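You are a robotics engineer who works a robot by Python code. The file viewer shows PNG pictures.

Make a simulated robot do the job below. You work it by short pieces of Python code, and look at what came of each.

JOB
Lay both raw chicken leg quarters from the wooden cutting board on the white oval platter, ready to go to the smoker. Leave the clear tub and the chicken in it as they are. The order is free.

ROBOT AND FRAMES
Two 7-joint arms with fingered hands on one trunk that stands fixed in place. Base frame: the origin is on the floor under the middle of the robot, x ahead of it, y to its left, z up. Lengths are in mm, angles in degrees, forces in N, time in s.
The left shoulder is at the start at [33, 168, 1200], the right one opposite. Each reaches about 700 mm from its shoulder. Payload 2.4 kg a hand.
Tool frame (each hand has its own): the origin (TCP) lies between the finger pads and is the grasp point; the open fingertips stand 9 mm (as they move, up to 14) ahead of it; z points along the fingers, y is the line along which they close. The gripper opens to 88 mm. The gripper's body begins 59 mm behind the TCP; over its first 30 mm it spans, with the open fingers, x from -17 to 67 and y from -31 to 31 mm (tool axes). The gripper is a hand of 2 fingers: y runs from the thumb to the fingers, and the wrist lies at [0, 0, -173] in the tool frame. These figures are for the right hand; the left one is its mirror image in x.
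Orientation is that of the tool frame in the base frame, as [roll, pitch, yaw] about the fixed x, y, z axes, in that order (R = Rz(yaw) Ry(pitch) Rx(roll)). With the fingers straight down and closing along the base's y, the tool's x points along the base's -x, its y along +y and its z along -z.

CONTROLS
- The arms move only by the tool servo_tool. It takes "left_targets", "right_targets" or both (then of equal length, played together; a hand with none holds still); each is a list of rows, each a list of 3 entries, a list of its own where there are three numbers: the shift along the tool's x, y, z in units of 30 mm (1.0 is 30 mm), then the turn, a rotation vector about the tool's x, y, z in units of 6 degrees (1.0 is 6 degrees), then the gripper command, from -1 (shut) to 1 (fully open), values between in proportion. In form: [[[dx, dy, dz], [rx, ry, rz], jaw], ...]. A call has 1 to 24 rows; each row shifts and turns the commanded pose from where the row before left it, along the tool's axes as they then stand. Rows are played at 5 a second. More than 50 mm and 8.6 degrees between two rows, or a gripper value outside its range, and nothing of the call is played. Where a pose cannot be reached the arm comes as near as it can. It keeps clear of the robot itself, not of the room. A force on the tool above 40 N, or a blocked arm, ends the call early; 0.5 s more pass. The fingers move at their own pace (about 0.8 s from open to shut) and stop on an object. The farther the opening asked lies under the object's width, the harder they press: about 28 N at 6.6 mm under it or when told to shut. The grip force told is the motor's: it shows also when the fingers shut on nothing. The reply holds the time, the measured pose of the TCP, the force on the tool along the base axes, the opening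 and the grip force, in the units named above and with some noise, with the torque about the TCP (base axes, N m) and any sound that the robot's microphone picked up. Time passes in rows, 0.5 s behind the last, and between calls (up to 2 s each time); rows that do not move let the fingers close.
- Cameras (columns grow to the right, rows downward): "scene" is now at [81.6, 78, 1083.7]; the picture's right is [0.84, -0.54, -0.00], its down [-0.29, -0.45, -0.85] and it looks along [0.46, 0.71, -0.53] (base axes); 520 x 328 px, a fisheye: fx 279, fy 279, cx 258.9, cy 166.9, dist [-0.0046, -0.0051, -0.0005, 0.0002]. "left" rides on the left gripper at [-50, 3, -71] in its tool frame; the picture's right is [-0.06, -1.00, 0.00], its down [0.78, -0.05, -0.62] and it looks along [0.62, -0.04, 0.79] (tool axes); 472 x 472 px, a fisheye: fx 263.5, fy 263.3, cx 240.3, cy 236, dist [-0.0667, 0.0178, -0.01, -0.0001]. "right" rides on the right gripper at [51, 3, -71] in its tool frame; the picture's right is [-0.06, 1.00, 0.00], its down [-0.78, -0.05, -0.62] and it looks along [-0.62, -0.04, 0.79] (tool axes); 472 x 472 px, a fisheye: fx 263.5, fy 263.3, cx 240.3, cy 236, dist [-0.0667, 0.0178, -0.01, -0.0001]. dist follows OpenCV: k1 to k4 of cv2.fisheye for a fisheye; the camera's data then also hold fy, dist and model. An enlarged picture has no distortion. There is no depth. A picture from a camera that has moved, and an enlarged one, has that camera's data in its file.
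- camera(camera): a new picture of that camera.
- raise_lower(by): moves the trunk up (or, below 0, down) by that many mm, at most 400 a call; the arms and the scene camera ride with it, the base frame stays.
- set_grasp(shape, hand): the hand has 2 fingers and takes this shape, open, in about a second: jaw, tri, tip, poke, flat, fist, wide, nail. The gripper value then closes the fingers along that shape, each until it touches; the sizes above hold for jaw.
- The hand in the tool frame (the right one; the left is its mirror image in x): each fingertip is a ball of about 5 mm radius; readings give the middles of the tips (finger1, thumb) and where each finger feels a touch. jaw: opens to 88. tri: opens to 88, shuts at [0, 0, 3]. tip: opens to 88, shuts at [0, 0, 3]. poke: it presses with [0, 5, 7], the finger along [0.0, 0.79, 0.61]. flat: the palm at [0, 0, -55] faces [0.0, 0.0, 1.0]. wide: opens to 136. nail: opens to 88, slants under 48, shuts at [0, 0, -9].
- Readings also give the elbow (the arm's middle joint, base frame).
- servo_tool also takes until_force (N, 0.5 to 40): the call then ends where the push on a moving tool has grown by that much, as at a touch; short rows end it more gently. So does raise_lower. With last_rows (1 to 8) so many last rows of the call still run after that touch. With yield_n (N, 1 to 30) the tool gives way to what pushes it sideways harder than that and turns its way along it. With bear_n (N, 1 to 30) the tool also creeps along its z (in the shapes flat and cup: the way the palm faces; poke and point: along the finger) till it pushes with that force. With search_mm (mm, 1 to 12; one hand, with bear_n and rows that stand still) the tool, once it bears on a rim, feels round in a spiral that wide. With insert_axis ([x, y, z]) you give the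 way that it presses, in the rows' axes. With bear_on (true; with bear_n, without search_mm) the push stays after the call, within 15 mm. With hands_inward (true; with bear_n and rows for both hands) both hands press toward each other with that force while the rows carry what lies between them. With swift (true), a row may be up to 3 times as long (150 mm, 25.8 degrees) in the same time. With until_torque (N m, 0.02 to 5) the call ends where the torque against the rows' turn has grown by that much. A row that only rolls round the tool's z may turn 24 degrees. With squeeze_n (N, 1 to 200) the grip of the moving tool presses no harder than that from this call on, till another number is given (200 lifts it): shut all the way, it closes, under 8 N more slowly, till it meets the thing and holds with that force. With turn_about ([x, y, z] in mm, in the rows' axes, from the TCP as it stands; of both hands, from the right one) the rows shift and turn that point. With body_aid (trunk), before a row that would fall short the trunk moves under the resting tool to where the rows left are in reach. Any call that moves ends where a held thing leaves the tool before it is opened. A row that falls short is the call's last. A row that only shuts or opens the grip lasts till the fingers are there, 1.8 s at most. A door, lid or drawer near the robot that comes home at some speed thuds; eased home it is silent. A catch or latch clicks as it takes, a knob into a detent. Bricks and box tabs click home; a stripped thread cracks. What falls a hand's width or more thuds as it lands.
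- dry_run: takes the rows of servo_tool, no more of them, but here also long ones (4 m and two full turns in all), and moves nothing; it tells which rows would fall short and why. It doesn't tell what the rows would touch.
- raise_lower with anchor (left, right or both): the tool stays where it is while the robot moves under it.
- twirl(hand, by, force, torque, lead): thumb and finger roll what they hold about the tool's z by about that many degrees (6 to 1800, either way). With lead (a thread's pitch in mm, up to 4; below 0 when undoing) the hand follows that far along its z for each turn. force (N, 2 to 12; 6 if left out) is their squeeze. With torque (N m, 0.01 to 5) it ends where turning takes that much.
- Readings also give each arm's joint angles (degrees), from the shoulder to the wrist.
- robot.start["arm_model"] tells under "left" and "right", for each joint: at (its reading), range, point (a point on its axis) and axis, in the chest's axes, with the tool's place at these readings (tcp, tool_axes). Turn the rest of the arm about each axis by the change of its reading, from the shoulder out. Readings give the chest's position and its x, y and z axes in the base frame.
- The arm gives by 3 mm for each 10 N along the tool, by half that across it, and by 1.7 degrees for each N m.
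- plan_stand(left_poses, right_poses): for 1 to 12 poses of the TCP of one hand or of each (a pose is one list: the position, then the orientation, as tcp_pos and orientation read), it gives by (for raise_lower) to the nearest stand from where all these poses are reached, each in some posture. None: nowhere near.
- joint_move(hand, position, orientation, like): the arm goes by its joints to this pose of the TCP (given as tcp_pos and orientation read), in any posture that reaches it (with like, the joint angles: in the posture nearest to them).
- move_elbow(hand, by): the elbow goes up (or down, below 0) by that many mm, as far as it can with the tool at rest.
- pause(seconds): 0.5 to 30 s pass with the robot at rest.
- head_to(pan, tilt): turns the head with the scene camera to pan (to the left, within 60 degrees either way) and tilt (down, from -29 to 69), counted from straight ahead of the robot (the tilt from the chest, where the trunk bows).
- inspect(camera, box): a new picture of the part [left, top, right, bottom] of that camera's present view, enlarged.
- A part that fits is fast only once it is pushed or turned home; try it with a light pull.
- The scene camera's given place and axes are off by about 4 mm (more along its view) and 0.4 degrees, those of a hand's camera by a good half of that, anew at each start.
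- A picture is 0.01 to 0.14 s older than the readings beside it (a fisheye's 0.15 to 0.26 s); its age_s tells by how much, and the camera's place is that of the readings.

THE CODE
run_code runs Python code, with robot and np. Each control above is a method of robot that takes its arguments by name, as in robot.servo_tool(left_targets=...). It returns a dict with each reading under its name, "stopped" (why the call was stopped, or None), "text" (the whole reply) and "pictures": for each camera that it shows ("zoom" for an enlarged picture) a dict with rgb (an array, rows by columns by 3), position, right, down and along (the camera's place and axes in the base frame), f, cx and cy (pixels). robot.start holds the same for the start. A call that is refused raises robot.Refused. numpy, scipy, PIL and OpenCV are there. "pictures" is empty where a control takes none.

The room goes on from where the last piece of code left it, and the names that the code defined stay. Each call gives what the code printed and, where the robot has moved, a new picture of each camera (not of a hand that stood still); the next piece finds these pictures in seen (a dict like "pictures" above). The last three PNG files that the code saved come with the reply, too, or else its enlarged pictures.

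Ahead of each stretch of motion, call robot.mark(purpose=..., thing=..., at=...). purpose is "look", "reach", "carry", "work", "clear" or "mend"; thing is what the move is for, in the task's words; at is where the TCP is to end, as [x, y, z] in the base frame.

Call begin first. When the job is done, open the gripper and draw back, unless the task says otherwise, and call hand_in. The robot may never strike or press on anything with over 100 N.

Request:
begin()

```text
The code runs in /workdir/runs/start0.
time_s: 0.0
left_tcp_pos: [302.6, 418.4, 1126.1]
left_orientation: [-180.0, -0.1, 180.0]
left_force: [0.4, 0.0, 0.3]
left_ft_torque: [0.01, 0.01, 0.02]
left_finger_gap: 87.9
left_grasp_force: 0.1
left_shape: jaw
left_fingertips: [[1.4, 48.4, 3.4], [-0.2, -49.6, 3.0]]
left_joint angles: [45.5, 85.7, -18.0, 99.7, 90.9, -114.7, 102.1]
left_elbow: [72.4, 438.1, 1196.5]
right_tcp_pos: [357.2, 7.3, 1071.7]
right_orientation: [-179.9, 0.0, -180.0]
right_force: [0.6, 0.4, -1.0]
right_ft_torque: [0.02, 0.01, 0.02]
right_finger_gap: 88.0
right_grasp_force: 0.1
right_shape: jaw
right_fingertips: [[-0.9, 50.1, 2.7], [0.2, -48.6, 2.7]]
right_joint angles: [78.3, 15.1, -62.8, 102.5, 80.0, -115.3, -8.2]
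right_elbow: [295.9, -215.6, 1144.6]
trunk travel left (down, up): [-429.0, 420.0]
chest position: [15.6, 2.2, 1200.8]
chest axes: [[0.9985, -0.0001, -0.0547], [0.0, 1.0, -0.0017], [0.0547, 0.0017, 0.9985]]
head pan, tilt: [57.1, 31.9]
at 0 s; pictures: scene, right, left
```

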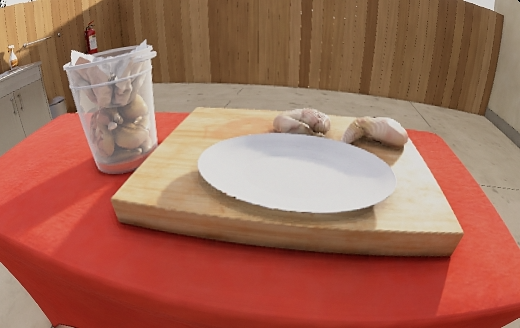

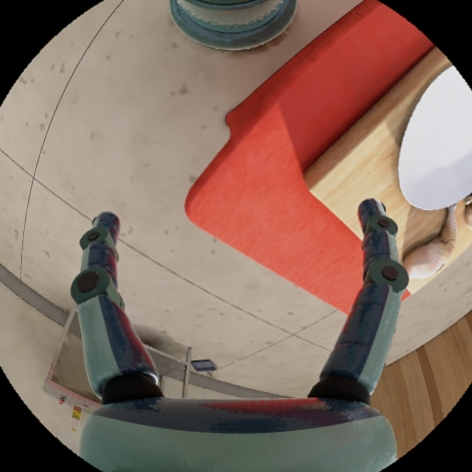

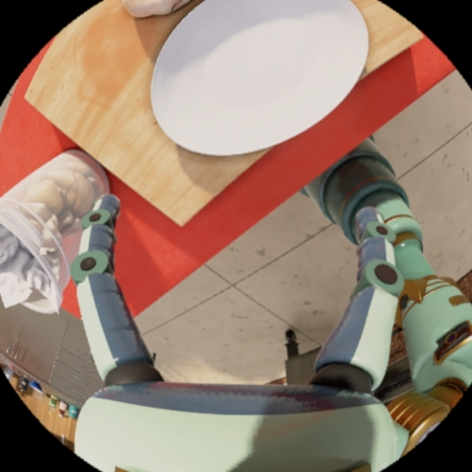

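```python
import pickle
print(robot.start.keys())
for k,v in robot.start['pictures'].items():
    print(k,{a:b for a,b in v.items() if a!='rgb'})
print(robot.start['arm_model'])
r=robot.inspect(camera='scene',box=[255,85,425,170])
print(r['text'])
print({a:b for a,b in r['pictures']['zoom'].items() if a!='rgb'})
z1=r['pictures']['zoom']
```

```text
dict_keys(['stopped', 'text', 'time_s', 'left_tcp_pos', 'left_orientation', 'left_force', 'left_ft_torque', 'left_finger_gap', 'left_grasp_force', 'left_shape', 'left_fingertips', 'left_joint angles', 'left_elbow', 'right_tcp_pos', 'right_orientation', 'right_force', 'right_ft_torque', 'right_finger_gap', 'right_grasp_force', 'right_shape', 'right_fingertips', 'right_joint angles', 'right_elbow', 'trunk travel left (down, up)', 'chest position', 'chest axes', 'head pan, tilt', 'pictures', 'arm_model'])
scene {'position': array([  81.6,   78. , 1083.7]), 'right': array([ 0.84  , -0.5426, -0.0016]), 'down': array([-0.2894, -0.4456, -0.8472]), 'along': array([ 0.459 ,  0.7121, -0.5313]), 'f': 279.0, 'cx': 258.9, 'cy': 166.9, 'fy': 279.0, 'dist': array([-0.0046, -0.0051, -0.0005,  0.0002]), 'model': 'fisheye', 'age_s': 0.216}
right {'position': array([ 308. ,   11.6, 1145.5]), 'right': array([ 0.063 ,  0.998 , -0.0023]), 'down': array([ 0.7845, -0.0481,  0.6183]), 'along': array([ 0.6169, -0.0408, -0.7859]), 'f': 263.5, 'cx': 240.3, 'cy': 236.0, 'fy': 263.3, 'dist': array([-0.0667,  0.0178, -0.01  , -0.0001]), 'model': 'fisheye', 'age_s': 0.255}
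left {'position': array([ 351.8,  420.7, 1198.5]), 'right': array([ 6.090e-02, -9.982e-01,  4.000e-04]), 'down': array([-0.7834, -0.0476,  0.6196]), 'along': array([-0.6185, -0.038 , -0.7849]), 'f': 263.5, 'cx': 240.3, 'cy': 236.0, 'fy': 263.3, 'dist': array([-0.0667,  0.0178, -0.01  , -0.0001]), 'model': 'fisheye', 'age_s': 0.206}
{'left': {'at': [45.52, 85.74, -17.96, 99.67, 90.92, -114.75, 102.06], 'range': [[-66.0, 170.0], [-23.0, 147.0], [-147.0, 147.0], [2.0, 144.0], [-164.0, 164.0], [-115.0, 115.0], [-172.0, 172.0]], 'point': [[16.4, 101.7, 0.4], [16.4, 165.8, 0.5], [20.7, 246.7, -3.5], [55.0, 434.8, -0.2], [129.5, 446.5, 37.9], [276.0, 414.1, 117.3], [279.1, 414.3, 62.4]], 'axis': [[0.0001, -1.0, -0.0017], [0.6985, -0.0011, 0.7156], [-0.0531, -0.9973, 0.0502], [0.4635, -0.0691, -0.8834], [-0.863, 0.1908, -0.4678], [-0.2083, -0.9779, -0.0146], [-0.0567, -0.0028, 0.9984]], 'slides': [False, False, False, False, False, False, False], 'tcp': [285.8, 414.6, -55.5], 'tool_axes': [[-0.9984, 0.0, -0.0567], [-0.0002, 1.0, 0.0028], [0.0567, 0.0028, -0.9984]]}, 'right': {'at': [78.33, 15.06, -62.79, 102.52, 80.0, -115.3, -8.25], 'range': [[-66.0, 170.0], [-23.0, 147.0], [-147.0, 147.0], [2.0, 144.0], [-164.0, 164.0], [-115.0, 115.0], [-172.0, 172.0]], 'point': [[16.4, -105.8, 0.1], [16.4, -169.8, 0.0], [93.2, -190.9, -15.7], [281.0, -216.4, -41.1], [316.7, -146.9, -9.1], [334.4, 4.9, 64.9], [337.6, 5.0, 10.0]], 'axis': [[0.0001, -1.0, -0.0017], [-0.1993, 0.0016, -0.9799], [0.9463, -0.2594, -0.1929], [0.0609, -0.443, 0.8945], [0.1048, 0.894, 0.4356], [0.9881, -0.1431, 0.056], [0.0568, 0.0018, -0.9984]], 'slides': [False, False, False, False, False, False, False], 'tcp': [344.3, 5.2, -107.9], 'tool_axes': [[-0.9984, -0.0003, -0.0568], [-0.0004, 1.0, 0.0018], [0.0568, 0.0018,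 -0.9984]]}}
2.59 times; it has an f, cx and cy of its own
{'position': array([  81.6,   78. , 1083.7]), 'right': array([ 0.84  , -0.5426, -0.0016]), 'down': array([-0.2894, -0.4456, -0.8472]), 'along': array([ 0.459 ,  0.7121, -0.5313]), 'f': 723.2, 'cx': 10.3, 'cy': 380.8, 'age_s': 0.216}
at 0 s; pictures: 002_zoom.png
```

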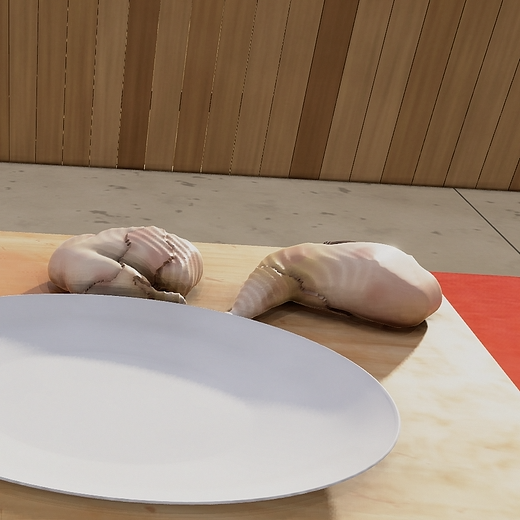

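```python
import cv2
from PIL import Image
from scipy.spatial.transform import Rotation as Rot
S0=robot.start['pictures']
def ray(c,u,v):
    x=(u-c['cx'])/c['f']; y=(v-c['cy'])/c.get('fy',c['f'])
    if c.get('model')=='fisheye':
        td=np.hypot(x,y); k=c['dist']; t=td
        for i in range(20):
            f=t*(1+k[0]*t**2+k[1]*t**4+k[2]*t**6+k[3]*t**8)-td
            df=1+3*k[0]*t**2+5*k[1]*t**4+7*k[2]*t**6+9*k[3]*t**8
            t-=f/df
        s=np.sin(t)/max(td,1e-9)
        d=np.array([x*s,y*s,np.cos(t)])
    else:
        d=np.array([x,y,1.]); d/=np.linalg.norm(d)
    return np.array(c['position'],float), d[0]*np.array(c['right'])+d[1]*np.array(c['down'])+d[2]*np.array(c['along'])
def proj(c,P):
    P=np.atleast_2d(np.array(P,float))-c['position']
    x=P@c['right'];y=P@c['down'];z=P@c['along']
    if c.get('model')=='fisheye':
        r=np.hypot(x,y);t=np.arctan2(r,z);k=c['dist']
        td=t*(1+k[0]*t**2+k[1]*t**4+k[2]*t**6+k[3]*t**8)
        return np.stack([c['cx']+c['f']*td*x/np.maximum(r,1e-9),c['cy']+c.get('fy',c['f'])*td*y/np.maximum(r,1e-9)],1)
    return np.stack([c['cx']+c['f']*x/z,c['cy']+c['f']*y/z],1)
def onz(c,u,v,z):
    o,d=ray(c,u,v); return o+d*(z-o[2])/d[2]
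def tri(obs):
    A=np.zeros((3,3));b=np.zeros(3)
    rs=[ray(*o) for o in obs]
    for o,d in rs:
        M=np.eye(3)-np.outer(d,d);A+=M;b+=M@o
    P=np.linalg.solve(A,b)
    return P.round(1),[round(float(np.linalg.norm(np.cross(P-o,d))),1) for o,d in rs]
def big(c,name,s=2):
    im=Image.fromarray(np.array(c['rgb']).astype(np.uint8)); im=im.resize((im.width*s,im.height*s),Image.LANCZOS); im.save(name)
for k in S0: big(S0[k],f's0_{k}.png',2)
```

```text
at 0 s; pictures: s0_scene.png, s0_right.png, s0_left.png
```

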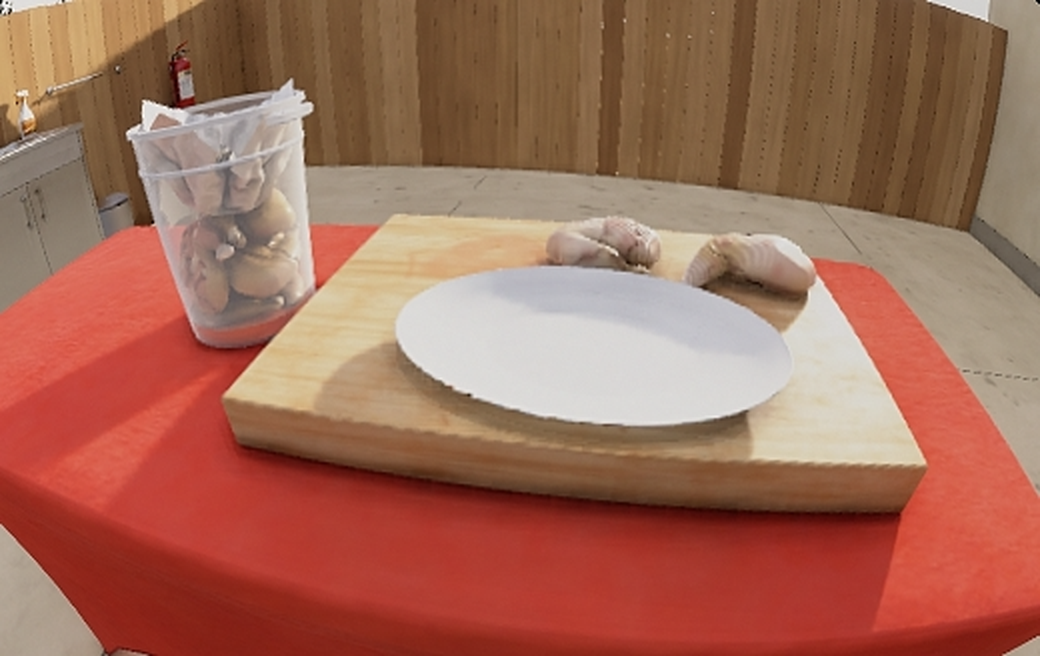

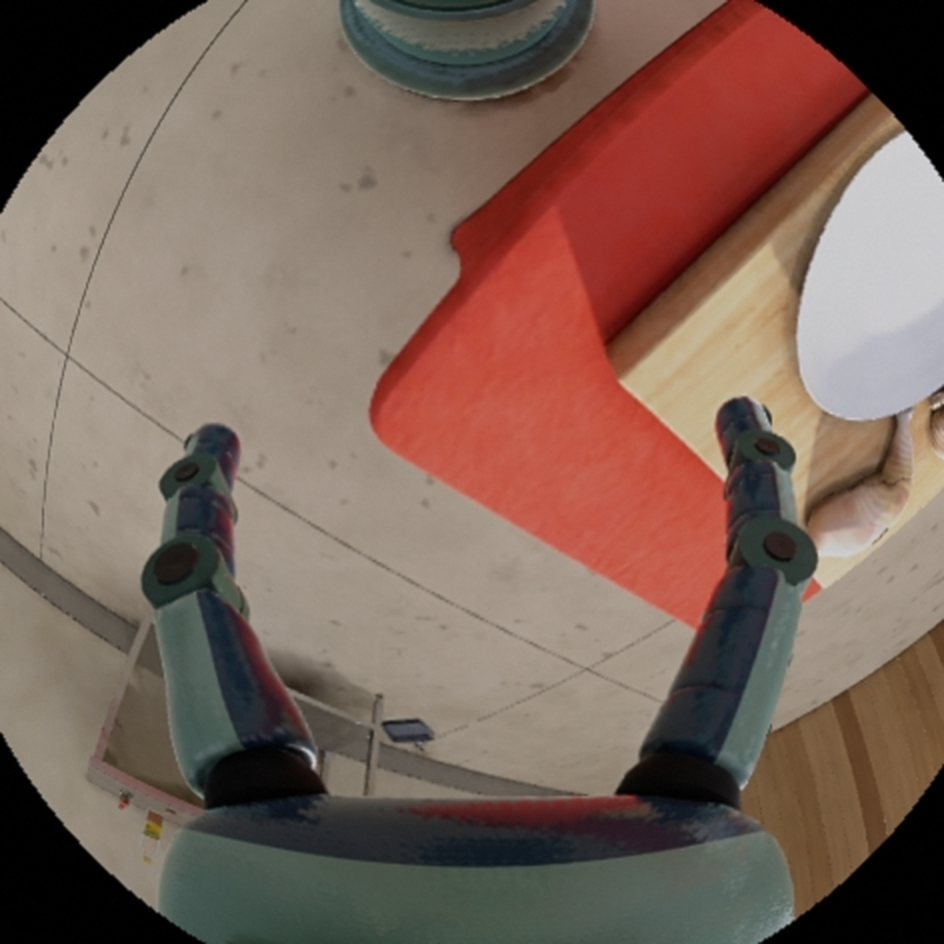

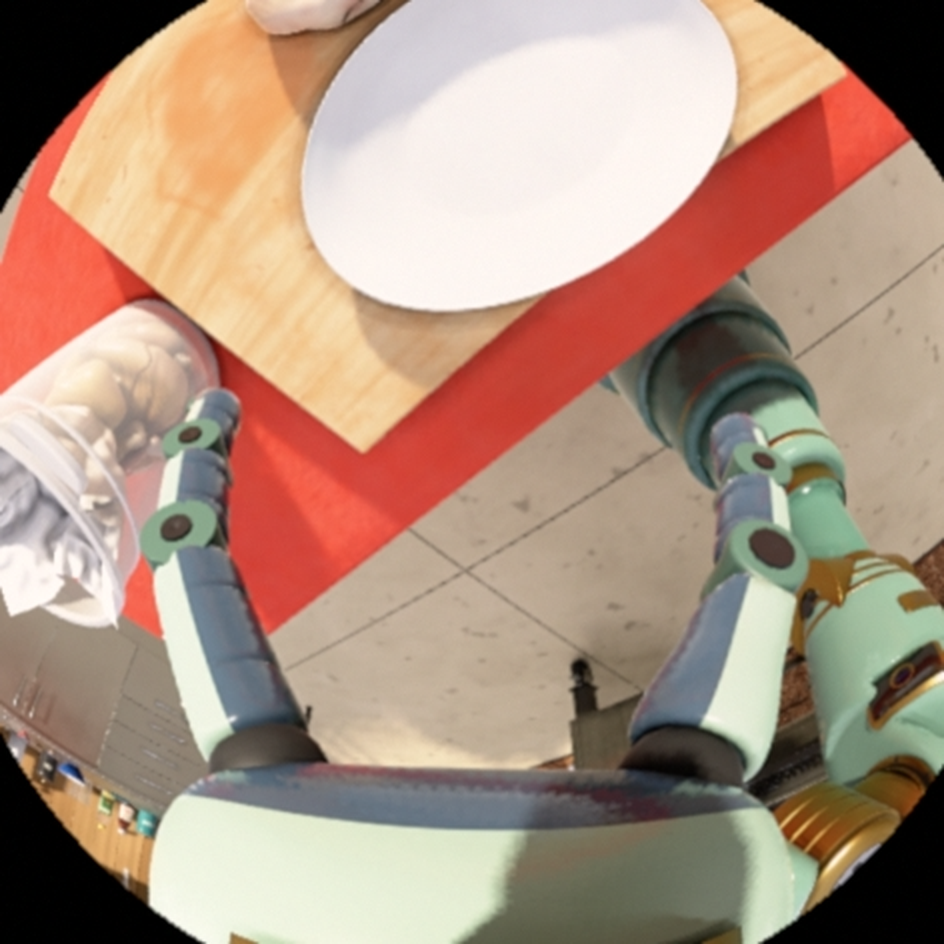

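```python
sc,L,Rr=S0['scene'],S0['left'],S0['right']
def h(c,u,v): return (c,(u+.5)/2-.5,(v+.5)/2-.5)
print('near-left',tri([h(sc,222,397),h(L,364,453)]))
print('near-right',tri([h(sc,927,466),h(L,848,73),h(Rr,620,381)]))
print('near-right s+r',tri([h(sc,927,466),h(Rr,620,381)]))
print('far-left',tri([h(sc,393,214),h(L,48,195)]))
print('near-right bottom',tri([h(sc,901,512),h(Rr,606,346)]))
r=robot.inspect(camera='right',box=[380,170,472,310]); zr=r['pictures']['zoom']
r=robot.inspect(camera='left',box=[100,0,220,60]); zl=r['pictures']['zoom']
```

```text
near-left (array([ 49.8, 516.3, 796.5]), [2.0, 2.0])
near-right (array([500.7, 105.8, 796.4]), [1.2, 0.9, 1.3])
near-right s+r (array([497.2, 104.8, 800.1]), [0.2, 0.2])
far-left (array([355. , 849.1, 799.9]), [3.6, 3.6])
near-right bottom (array([490.7, 103.6, 749.6]), [0.1, 0.1])
at 0 s; pictures: 003_zoom.png, 004_zoom.png
```

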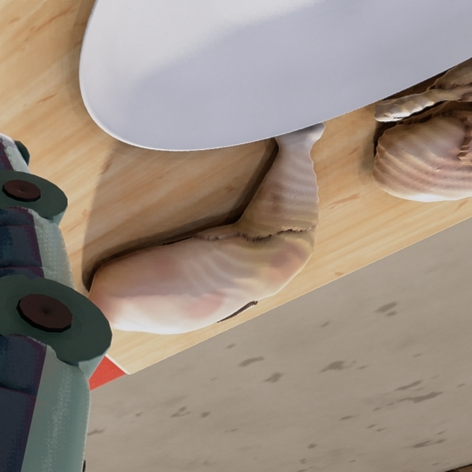

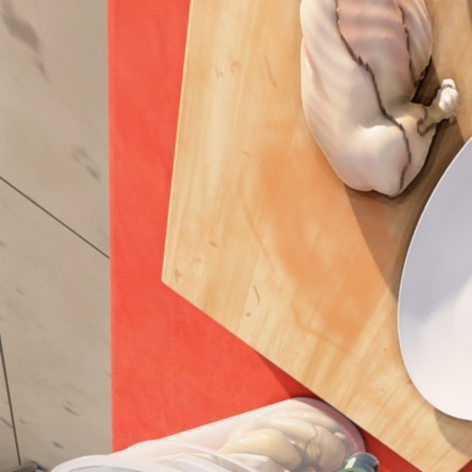

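```python
r=robot.inspect(camera='left',box=[130,0,330,40]); zl2=r['pictures']['zoom']
print({a:b for a,b in zl.items() if a!='rgb'})
print({a:b for a,b in zl2.items() if a!='rgb'})
def ortho(c,z,x0=200,x1=900,y0=100,y1=800,s=1.3,grid=True):
    # picture: up = +x, left = +y
    W=int((y1-y0)*s);H=int((x1-x0)*s)
    uu,vv=np.meshgrid(np.arange(W),np.arange(H))
    P=np.stack([x1-vv/s,y1-uu/s,np.full(uu.shape,z)],-1).reshape(-1,3)
    p=proj(c,P).reshape(H,W,2).astype(np.float32)
    im=cv2.remap(np.array(c['rgb']).astype(np.uint8),p[...,0],p[...,1],cv2.INTER_CUBIC)
    if grid:
        for x in range(int(np.ceil(x0/50))*50,int(x1),50):
            v=int((x1-x)*s); cv2.line(im,(0,v),(W,v),(0,255,255),1); cv2.putText(im,str(x),(2,v-2),0,0.4,(0,0,255),1)
        for y in range(int(np.ceil(y0/50))*50,int(y1),50):
            u=int((y1-y)*s); cv2.line(im,(u,0),(u,H),(0,255,255),1); cv2.putText(im,str(y),(u+2,12),0,0.4,(0,0,255),1)
    return im
Image.fromarray(ortho(sc,825)).save('o_sc.png')
Image.fromarray(ortho(L,825)).save('o_l.png')
Image.fromarray(np.array(zl2['rgb'])).save('zl2.png')
```

```text
{'position': array([ 351.8,  420.7, 1198.5]), 'right': array([ 6.090e-02, -9.982e-01,  4.000e-04]), 'down': array([-0.7834, -0.0476,  0.6196]), 'along': array([-0.6185, -0.038 , -0.7849]), 'f': 230.3, 'cx': 493.7, 'cy': 493.7, 'age_s': 0.206}
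{'position': array([ 351.8,  420.7, 1198.5]), 'right': array([ 6.090e-02, -9.982e-01,  4.000e-04]), 'down': array([-0.7834, -0.0476,  0.6196]), 'along': array([-0.6185, -0.038 , -0.7849]), 'f': 353.4, 'cx': 266.7, 'cy': 693.6, 'age_s': 0.206}
at 0 s; pictures: o_sc.png, o_l.png, zl2.png
```

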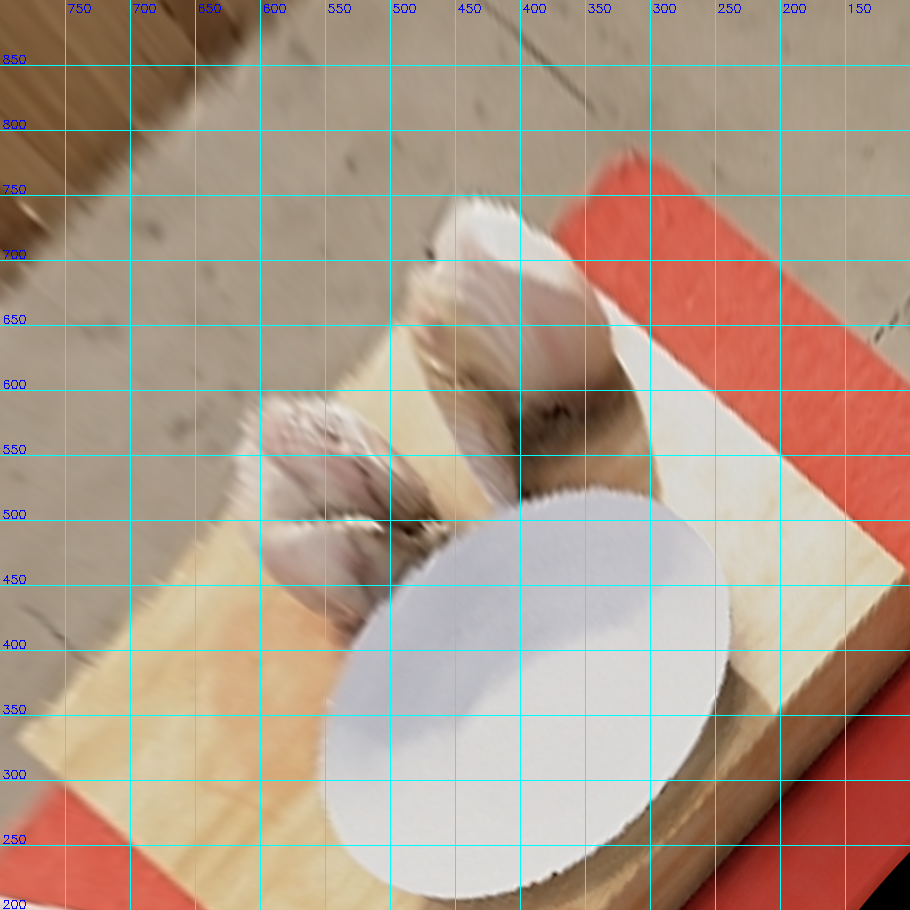

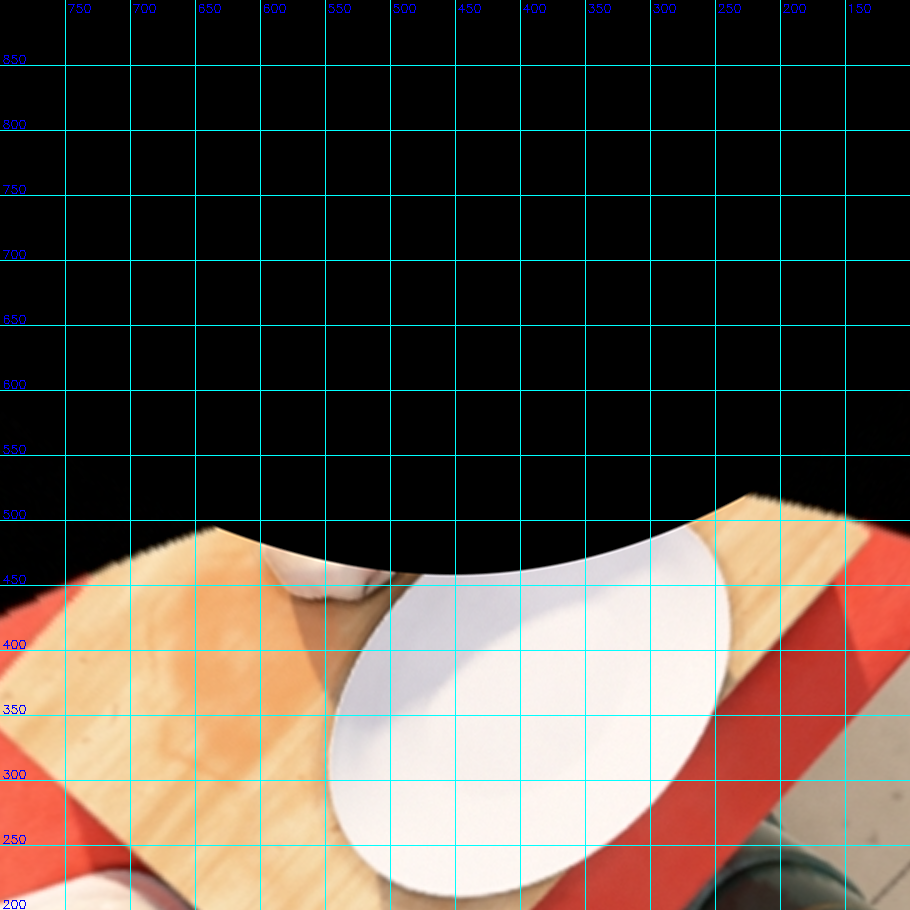

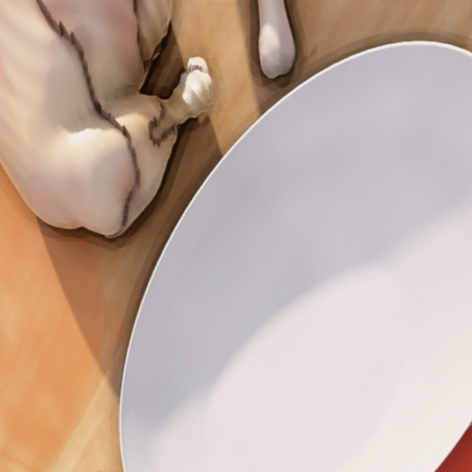

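```python
def pose(p,yaw,tilt=0):
    return list(p)+[180,0,yaw]
for p in ([500,535,820],[620,400,820],[366,394,850]):
    for yaw in (180,135,90,45,0,-45,-90,-135):
        try:
            r=robot.plan_stand(left_poses=[pose(p,yaw)])
            print(p,yaw,r['text'])
        except Exception as e: print(p,yaw,e)
```

```text
[500, 535, 820] 180 by: None
[500, 535, 820] 135 by: None
[500, 535, 820] 90 by: None
[500, 535, 820] 45 by: None
[500, 535, 820] 0 by: None
[500, 535, 820] -45 by: None
[500, 535, 820] -90 by: None
[500, 535, 820] -135 by: None
[620, 400, 820] 180 by: None
[620, 400, 820] 135 by: None
[620, 400, 820] 90 by: None
[620, 400, 820] 45 by: None
[620, 400, 820] 0 by: None
[620, 400, 820] -45 by: None
[620, 400, 820] -90 by: None
[620, 400, 820] -135 by: None
[366, 394, 850] 180 by: -100.0
[366, 394, 850] 135 by: -100.0
[366, 394, 850] 90 by: -100.0
[366, 394, 850] 45 by: -100.0
[366, 394, 850] 0 by: -100.0
[366, 394, 850] -45 by: -100.0
[366, 394, 850] -90 by: -100.0
[366, 394, 850] -135 by: -100.0
at 0 s; pictures: scene
```

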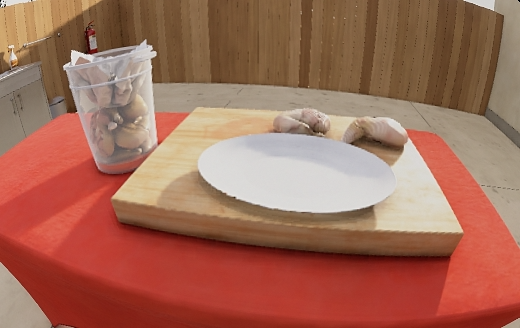

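```python
r=robot.inspect(camera='scene',box=[262,90,342,150]); zA=r['pictures']['zoom']
r=robot.inspect(camera='scene',box=[335,95,415,160]); zB=r['pictures']['zoom']
r=robot.inspect(camera='right',box=[395,175,472,290]); zr2=r['pictures']['zoom']
```

```text
at 0 s; pictures: 031_zoom.png, 032_zoom.png, 033_zoom.png
```

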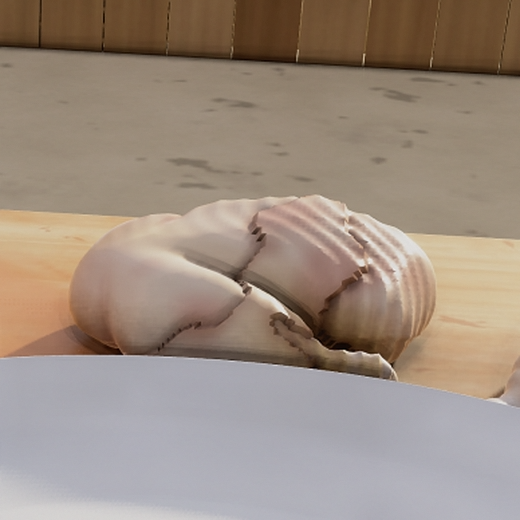

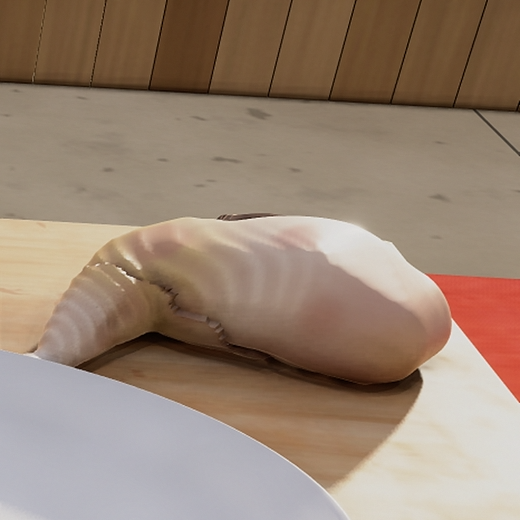

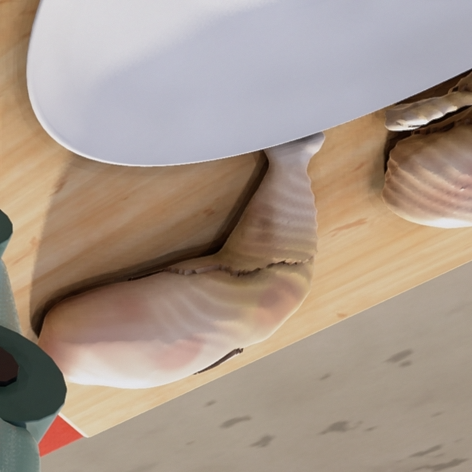

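```python
r=robot.inspect(camera='left',box=[60,0,300,10]); zl3=r['pictures']['zoom']
print({a:b for a,b in zl3.items() if a!='rgb'})
kw=dict(x0=400,x1=750,y0=280,y1=650,s=1.8)
a=np.hstack([ortho(zr2,820,**kw),ortho(z1,820,**kw)])
b=np.hstack([ortho(zl,820,**kw),ortho(zl3,820,**kw)])
Image.fromarray(np.vstack([a,b])).save('o.png')
Image.fromarray(np.array(zl3['rgb'])).save('zl3.png')
```

```text
{'position': array([ 351.8,  420.7, 1198.5]), 'right': array([ 6.090e-02, -9.982e-01,  4.000e-04]), 'down': array([-0.7834, -0.0476,  0.6196]), 'along': array([-0.6185, -0.038 , -0.7849]), 'f': 188.1, 'cx': 403.0, 'cy': 403.0, 'age_s': 0.206}
at 0 s; pictures: o.png, zl3.png
```

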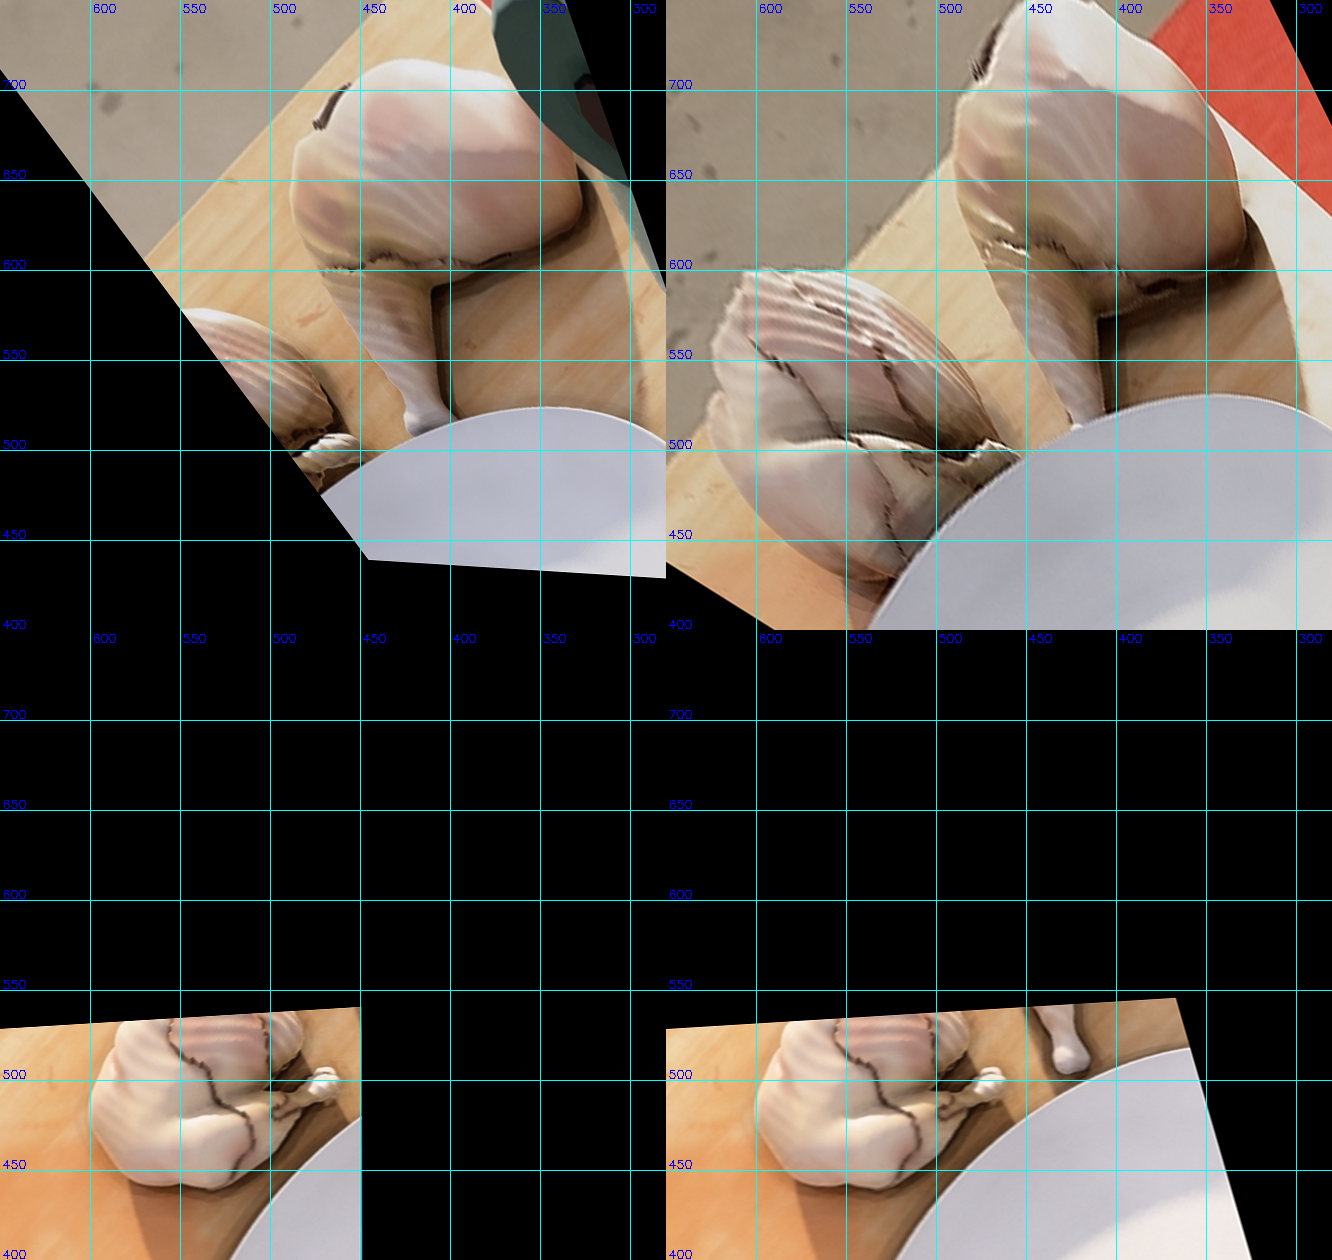

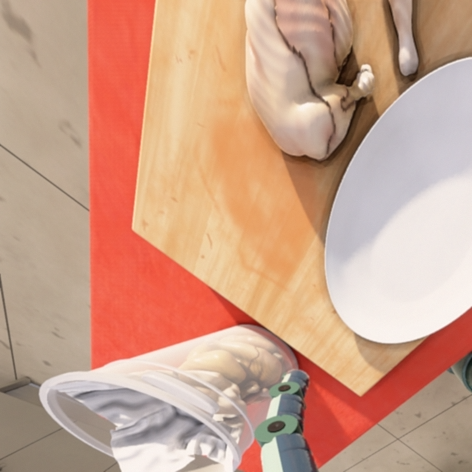

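```python
def Rtool(az,tilt,spin):
    # tool z leans 'tilt' from straight down toward azimuth az; spin=0: tool y horizontal (to the left of az), tool x = backward/down
    Rdown=np.diag([-1.,1,-1])
    return Rot.from_euler('z',az,degrees=True).as_matrix()@Rot.from_euler('y',-tilt,degrees=True).as_matrix()@Rdown@Rot.from_euler('z',spin,degrees=True).as_matrix()
def rpy(R): return [float(v) for v in Rot.from_matrix(R).as_euler('xyz',degrees=True)]
print(Rtool(0,45,0).round(2))
for name,p,az in (('A',[498,540,820],39),('B',[630,405,820],22),('Bd',[580,440,820],26)):
    for tilt in (10,20,30,40,50,60):
        out=[]
        for spin in (0,45,90,-45,-90,180):
            r=robot.plan_stand(left_poses=[p+rpy(Rtool(az,tilt,spin))])
            out.append(r['text'])
        print(name,tilt,out)
```

```text
[[-0.71  0.    0.71]
 [ 0.    1.    0.  ]
 [-0.71  0.   -0.71]]
A 10 ['by: None', 'by: None', 'by: None', 'by: None', 'by: None', 'by: None']
A 20 ['by: None', 'by: None', 'by: None', 'by: None', 'by: None', 'by: None']
A 30 ['by: -300.0', 'by: -300.0', 'by: -300.0', 'by: -300.0', 'by: -300.0', 'by: -300.0']
A 40 ['by: -300.0', 'by: -300.0', 'by: -300.0', 'by: -300.0', 'by: -300.0', 'by: -300.0']
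A 50 ['by: -300.0', 'by: -300.0', 'by: -300.0', 'by: -300.0', 'by: -300.0', 'by: -300.0']
A 60 ['by: -300.0', 'by: -300.0', 'by: -300.0', 'by: -300.0', 'by: -300.0', 'by: -300.0']
B 10 ['by: None', 'by: None', 'by: None', 'by: None', 'by: None', 'by: None']
B 20 ['by: None', 'by: None', 'by: None', 'by: None', 'by: None', 'by: None']
B 30 ['by: None', 'by: None', 'by: None', 'by: None', 'by: None', 'by: None']
B 40 ['by: -300.0', 'by: -300.0', 'by: -300.0', 'by: -300.0', 'by: -300.0', 'by: -300.0']
B 50 ['by: -300.0', 'by: -300.0', 'by: -300.0', 'by: -300.0', 'by: -300.0', 'by: -300.0']
B 60 ['by: -400.0', 'by: -400.0', 'by: -400.0', 'by: -400.0', 'by: -400.0', 'by: -400.0']
Bd 10 ['by: None', 'by: None', 'by: None', 'by: None', 'by: None', 'by: None']
Bd 20 ['by: None', 'by: None', 'by: None', 'by: None', 'by: None', 'by: None']
Bd 30 ['by: -300.0', 'by: -300.0', 'by: -300.0', 'by: -300.0', 'by: -300.0', 'by: -300.0']
Bd 40 ['by: -300.0', 'by: -300.0', 'by: -300.0', 'by: -300.0', 'by: -300.0', 'by: -300.0']
Bd 50 ['by: -300.0', 'by: -300.0', 'by: -300.0', 'by: -300.0', 'by: -300.0', 'by: -300.0']
Bd 60 ['by: -300.0', 'by: -300.0', 'by: -300.0', 'by: -300.0', 'by: -300.0', 'by: -300.0']
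at 0 s; pictures: scene
```

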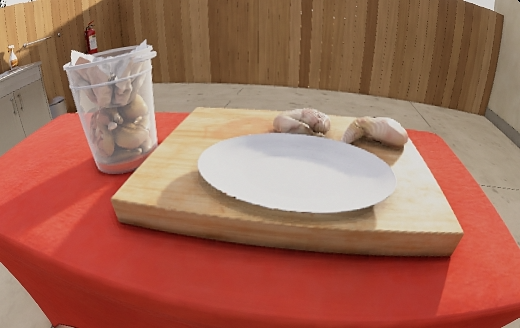

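```python
AM=robot.start['arm_model']
def fk(q,hand='left'):
    m=AM[hand]; R=np.eye(3); t=np.zeros(3); pts=[]
    for i in range(7):
        p=np.array(m['point'][i]);a=np.array(m['axis'][i]);a=a/np.linalg.norm(a)
        pts.append(R@p+t)
        Ri=Rot.from_rotvec(a*np.radians(q[i]-m['at'][i])).as_matrix()
        t=t+R@(p-Ri@p); R=R@Ri
    return R@np.array(m['tcp'])+t, R@np.array(m['tool_axes']).T, np.array(pts)
st=robot.start
Cp=np.array(st['chest position']);Ca=np.array(st['chest axes']).T
p,R,pts=fk(AM['left']['at']); print(Cp+Ca@p,(Ca@R).round(3)); print((pts@Ca.T+Cp).round())
for name,p,az,tl in (('A',[498,540,820],39,range(18,32,2)),('B',[630,405,820],22,range(28,44,2))):
    print(name,[(t,robot.plan_stand(left_poses=[p+rpy(Rtool(az,t,90))])['text']) for t in tl])
for x in (300,350,400,450,500,550,600,625,650,675,700):
    print(x,[(z,robot.plan_stand(left_poses=[[x,168,z,180,0,180]])['text'][4:]) for z in (620,720,820,920,1020)])
# table edge, tub
for u,v in ((910,140),(700,300),(410,528),(270,635)):
    P=onz(*h(L,u,v),750); print('table edge',P.round(), P[:2]@[.676,.737])
print('table corner',onz(*h(Rr,372,415),750).round())
print('tub base',onz(*h(sc,235,349),750).round(),onz(*h(L,215,350),750).round())
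```

```text
[ 297.93545  416.67707 1129.04517] [[-1.    -0.     0.002]
 [ 0.     1.     0.001]
 [-0.002  0.001 -1.   ]]
[[  32.  104. 1200.]
 [  32.  168. 1200.]
 [  36.  249. 1196.]
 [  71.  437. 1197.]
 [ 147.  449. 1231.]
 [ 298.  416. 1302.]
 [ 298.  417. 1247.]]
A [(18, 'by: None'), (20, 'by: None'), (22, 'by: None'), (24, 'by: -300.0'), (26, 'by: -300.0'), (28, 'by: -300.0'), (30, 'by: -300.0')]
B [(28, 'by: None'), (30, 'by: None'), (32, 'by: None'), (34, 'by: None'), (36, 'by: None'), (38, 'by: -300.0'), (40, 'by: -300.0'), (42, 'by: -300.0')]
300 [(620, '-100.0'), (720, '0.0'), (820, '0.0'), (920, '0.0'), (1020, '0.0')]
350 [(620, '-200.0'), (720, '-100.0'), (820, '0.0'), (920, '0.0'), (1020, '0.0')]
400 [(620, '-200.0'), (720, '-100.0'), (820, '0.0'), (920, '0.0'), (1020, '0.0')]
450 [(620, '-300.0'), (720, '-200.0'), (820, '-100.0'), (920, '-100.0'), (1020, '0.0')]
500 [(620, '-400.0'), (720, '-300.0'), (820, '-300.0'), (920, '-200.0'), (1020, '0.0')]
550 [(620, '-400.0'), (720, '-400.0'), (820, '-300.0'), (920, 'None'), (1020, 'None')]
600 [(620, '-400.0'), (720, 'None'), (820, 'None'), (920, 'None'), (1020, 'None')]
625 [(620, 'None'), (720, 'None'), (820, 'None'), (920, 'None'), (1020, 'None')]
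650 [(620, 'None'), (720, 'None'), (820, 'None'), (920, 'None'), (1020, 'None')]
675 [(620, 'None'), (720, 'None'), (820, 'None'), (920, 'None'), (1020, 'None')]
700 [(620, 'None'), (720, 'None'), (820, 'None'), (920, 'None'), (1020, 'None')]
table edge [483. -35. 750.] 300.6200791547397
table edge [219. 204. 750.] 298.8341608894178
table edge [-91. 479. 750.] 291.1307748576024
table edge [-367.  729.  750.] 288.90328786383606
table corner [ 547. -103.  750.]
tub base [ 71. 680. 750.] [142. 681. 750.]
at 0 s; pictures: scene
```

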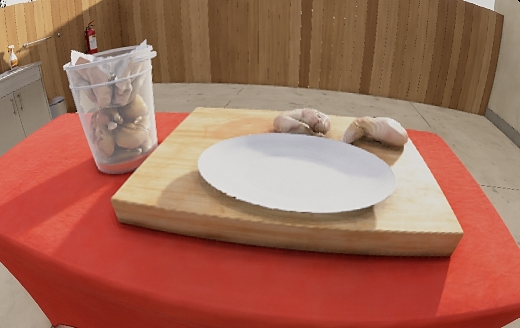

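```python
def ps(p,R):
    t=robot.plan_stand(left_poses=[list(map(float,p))+rpy(R)])['text'][4:]
    return None if t=='None' else float(t)
import time
t0=time.time()
Rh=Rtool(0,60,0); zt=Rh[:,2]
res={}
for zw in (1100,1000,900,800,700,600):
    row=[]
    for xw in range(380,720,20):
        row.append(ps(np.array([xw,168,zw])+173*zt,Rh))
    res[zw]=row
    print(zw,' '.join('%5s'%('-' if v is None else int(v)) for v in row))
print('    ',' '.join('%5d'%x for x in range(380,720,20)),time.time()-t0)
```

```text
1100     0     0     0     0  -100  -100  -100  -200  -200     -     -     -     -     -     -     -     -
1000     0     0  -100  -100  -200  -200  -300  -300  -300  -300     -     -     -     -     -     -     -
900  -100  -100  -200  -200  -200  -300  -300  -400  -400  -400  -400     -     -     -     -     -     -
800  -200  -200  -200  -300  -300  -300  -400  -400  -400  -400  -400  -400     -     -     -     -     -
700  -300  -300  -300  -300  -400  -400  -400  -400  -400  -400  -400     -     -     -     -     -     -
600  -300  -400  -400  -400  -400  -400  -400  -400  -400  -400     -     -     -     -     -     -     -
       380   400   420   440   460   480   500   520   540   560   580   600   620   640   660   680   700 13.865158319473267
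at 0 s; pictures: scene
```

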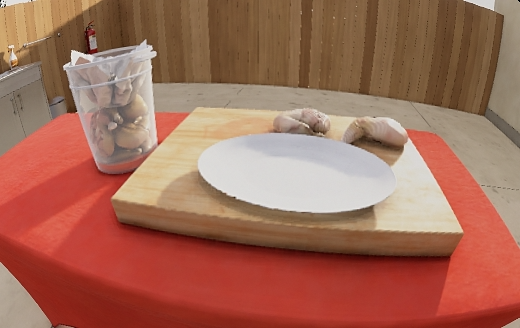

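```python
from scipy.optimize import least_squares
r=robot.inspect(camera='scene',box=[185,100,410,240]); zP=r['pictures']['zoom']
def rimpts(c,seed):
    im=np.array(c['rgb']).astype(np.float32)
    m=((im[...,0]-im[...,2])<16)&(im.mean(2)>120)
    m=cv2.morphologyEx(m.astype(np.uint8),cv2.MORPH_OPEN,np.ones((5,5),np.uint8))
    n,lab=cv2.connectedComponents(m); mm=(lab==lab[seed[1],seed[0]]).astype(np.uint8)
    cs,_=cv2.findContours(mm,cv2.RETR_EXTERNAL,cv2.CHAIN_APPROX_NONE); p=max(cs,key=len)[:,0,:]
    H,W=mm.shape
    return p[(p[:,0]>2)&(p[:,0]<W-3)&(p[:,1]>2)&(p[:,1]<H-3)][::6]
pP=rimpts(zP,(260,270)); pL=rimpts(L,(260,80))
rays=[ray(zP,*p) for p in pP]+[ray(L,*p) for p in pL]
O=np.array([r[0] for r in rays]);D=np.array([r[1] for r in rays])
def f(x):
    P=O+D*((x[5]-O[:,2])/D[:,2])[:,None]
    d=P[:,:2]-x[:2];c,s=np.cos(x[4]),np.sin(x[4])
    a=d@[c,s];b=d@[-s,c]
    return (np.hypot(a/x[2],b/x[3])-1)*150
o=least_squares(f,[366,394,178,128,-.78,827],loss='soft_l1'); PL=o.x; print(PL.round(2),np.degrees(PL[4]),np.abs(o.fun).mean())
```

```text
[ 3.6792e+02  3.9451e+02  1.8059e+02  1.2646e+02 -7.8000e-01  8.2369e+02] -44.880035925365654 1.5952291676629022
at 0 s; pictures: 318_zoom.png
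```

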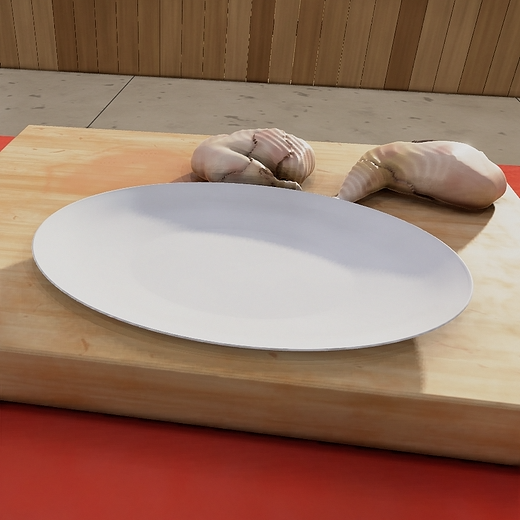

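```python
from scipy.spatial.transform import Slerp
last=robot.start
def cur(r=None):
    r=r or last
    return np.array(r['left_tcp_pos'],float),Rot.from_euler('xyz',r['left_orientation'],degrees=True).as_matrix()
def mkrows(poses,jaws,p0=None,R0=None):
    if p0 is None: p0,R0=cur()
    rows=[]
    for (p,R),j in zip(poses,jaws):
        d=R0.T@(p-p0)/30; w=Rot.from_matrix(R0.T@R).as_rotvec(degrees=True)/6
        rows.append([[float(v) for v in d],[float(v) for v in w],float(j)]); p0,R0=p,R
    return rows
def ease(n): 
    t=np.arange(1,n+1)/n; return 0.35*t+0.65*(3*t**2-2*t**3)
def line(p1,R1,n,p0=None,R0=None,eased=True):
    if p0 is None: p0,R0=cur()
    sl=Slerp([0,1],Rot.from_matrix([R0,R1]))
    s=ease(n) if eased else np.arange(1,n+1)/n
    return [(p0+(np.array(p1)-p0)*t,sl(min(t,1)).as_matrix()) for t in s]
def show(r):
    global last
    last=r
    for k in ('stopped','time_s','left_tcp_pos','left_orientation','left_force','left_ft_torque','left_finger_gap','left_grasp_force','left_fingertips','left_joint angles','left_elbow','right_tcp_pos','chest position','chest axes'):
        if k in r: print(k,r[k])
P1=np.array([505,420,960.]);R1=Rtool(20,36,0)
rows=mkrows(line(P1,R1,10),[1]*10)
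d=robot.dry_run(left_targets=rows); print(d['text'])
```

```text
every row is in reach
left fingertips at the last pose, as now bent (base frame): [[488.0, 466.0, 960.0], [522.0, 373.0, 960.0]]
at 0 s; pictures: scene
```

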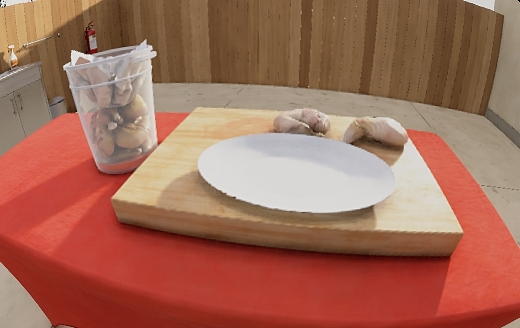

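```python
robot.mark(purpose='reach',thing='raw chicken leg quarter',at=[505,420,960])
r=robot.servo_tool(left_targets=rows); show(r); print(r['text'])
```

```text
stopped None
time_s 2.6
left_tcp_pos [507.3, 418.8, 961.5]
left_orientation [-179.8, 36.0, -159.6]
left_force [-0.2, -0.3, 1.3]
left_ft_torque [0.0, -0.02, 0.05]
left_finger_gap 87.9
left_grasp_force 0.0
left_fingertips [[1.4, 48.4, 3.4], [-0.2, -49.6, 3.0]]
left_joint angles [41.3, 53.9, -27.6, 76.9, 43.3, -65.6, 117.4]
left_elbow [156.9, 378.1, 1079.6]
right_tcp_pos [357.2, 6.8, 1072.1]
chest position [16.1, 1.9, 1200.8]
chest axes [[0.9985, -0.0001, -0.0552], [0.0, 1.0, -0.0014], [0.0552, 0.0014, 0.9985]]
time_s: 2.6
left_tcp_pos: [507.3, 418.8, 961.5]
left_orientation: [-179.8, 36.0, -159.6]
left_force: [-0.2, -0.3, 1.3]
left_ft_torque: [0.0, -0.02, 0.05]
left_finger_gap: 87.9
left_grasp_force: 0.0
left_shape: jaw
left_fingertips: [[1.4, 48.4, 3.4], [-0.2, -49.6, 3.0]]
left_joint angles: [41.3, 53.9, -27.6, 76.9, 43.3, -65.6, 117.4]
left_elbow: [156.9, 378.1, 1079.6]
right_tcp_pos: [357.2, 6.8, 1072.1]
right_orientation: [-179.8, 0.0, -180.0]
right_force: [-0.5, 0.3, 0.3]
right_ft_torque: [-0.02, 0.02, 0.0]
right_finger_gap: 88.0
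right_grasp_force: 0.0
right_shape: jaw
right_fingertips: [[-0.9, 50.1, 2.7], [0.2, -48.6, 2.7]]
right_joint angles: [78.4, 15.1, -62.8, 102.6, 80.1, -115.4, -8.1]
right_elbow: [295.9, -215.6, 1144.6]
left joints allow a turn about the tool's z of: [300.0, -160.0]
trunk travel left (down, up): [-429.0, 420.0]
chest position: [16.1, 1.9, 1200.8]
chest axes: [[0.9985, -0.0001, -0.0552], [0.0, 1.0, -0.0014], [0.0552, 0.0014, 0.9985]]
head pan, tilt: [57.1, 31.9]
at 3 s; pictures: scene, left
```

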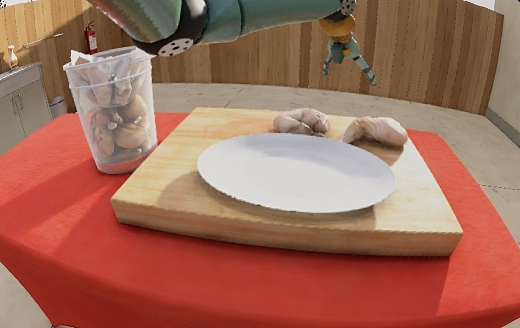

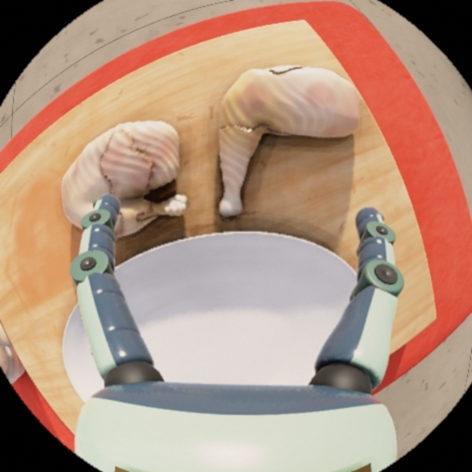

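```python
L1=seen['left']
tB=robot.inspect(camera='left',box=[205,55,375,225])['pictures']['zoom']
tA=robot.inspect(camera='left',box=[50,105,200,255])['pictures']['zoom']
print({a:b for a,b in tB.items() if a!='rgb'})
Image.fromarray(ortho(tB,822,x0=480,x1=730,y0=290,y1=540,s=3.2)).save('oB.png')
Image.fromarray(ortho(tA,822,x0=400,x1=620,y0=420,y1=640,s=3.2)).save('oA.png')
Image.fromarray(np.hstack([tA['rgb'],tB['rgb']])).save('tAB.png')
```

```text
{'position': array([ 503.3,  420.3, 1050. ]), 'right': array([ 0.3918, -0.9192,  0.0385]), 'down': array([-0.9197, -0.3904,  0.042 ]), 'along': array([-0.0235, -0.0518, -0.9983]), 'f': 487.5, 'cx': 93.8, 'cy': 492.4, 'age_s': 0.228}
at 3 s; pictures: oB.png, oA.png, tAB.png
```

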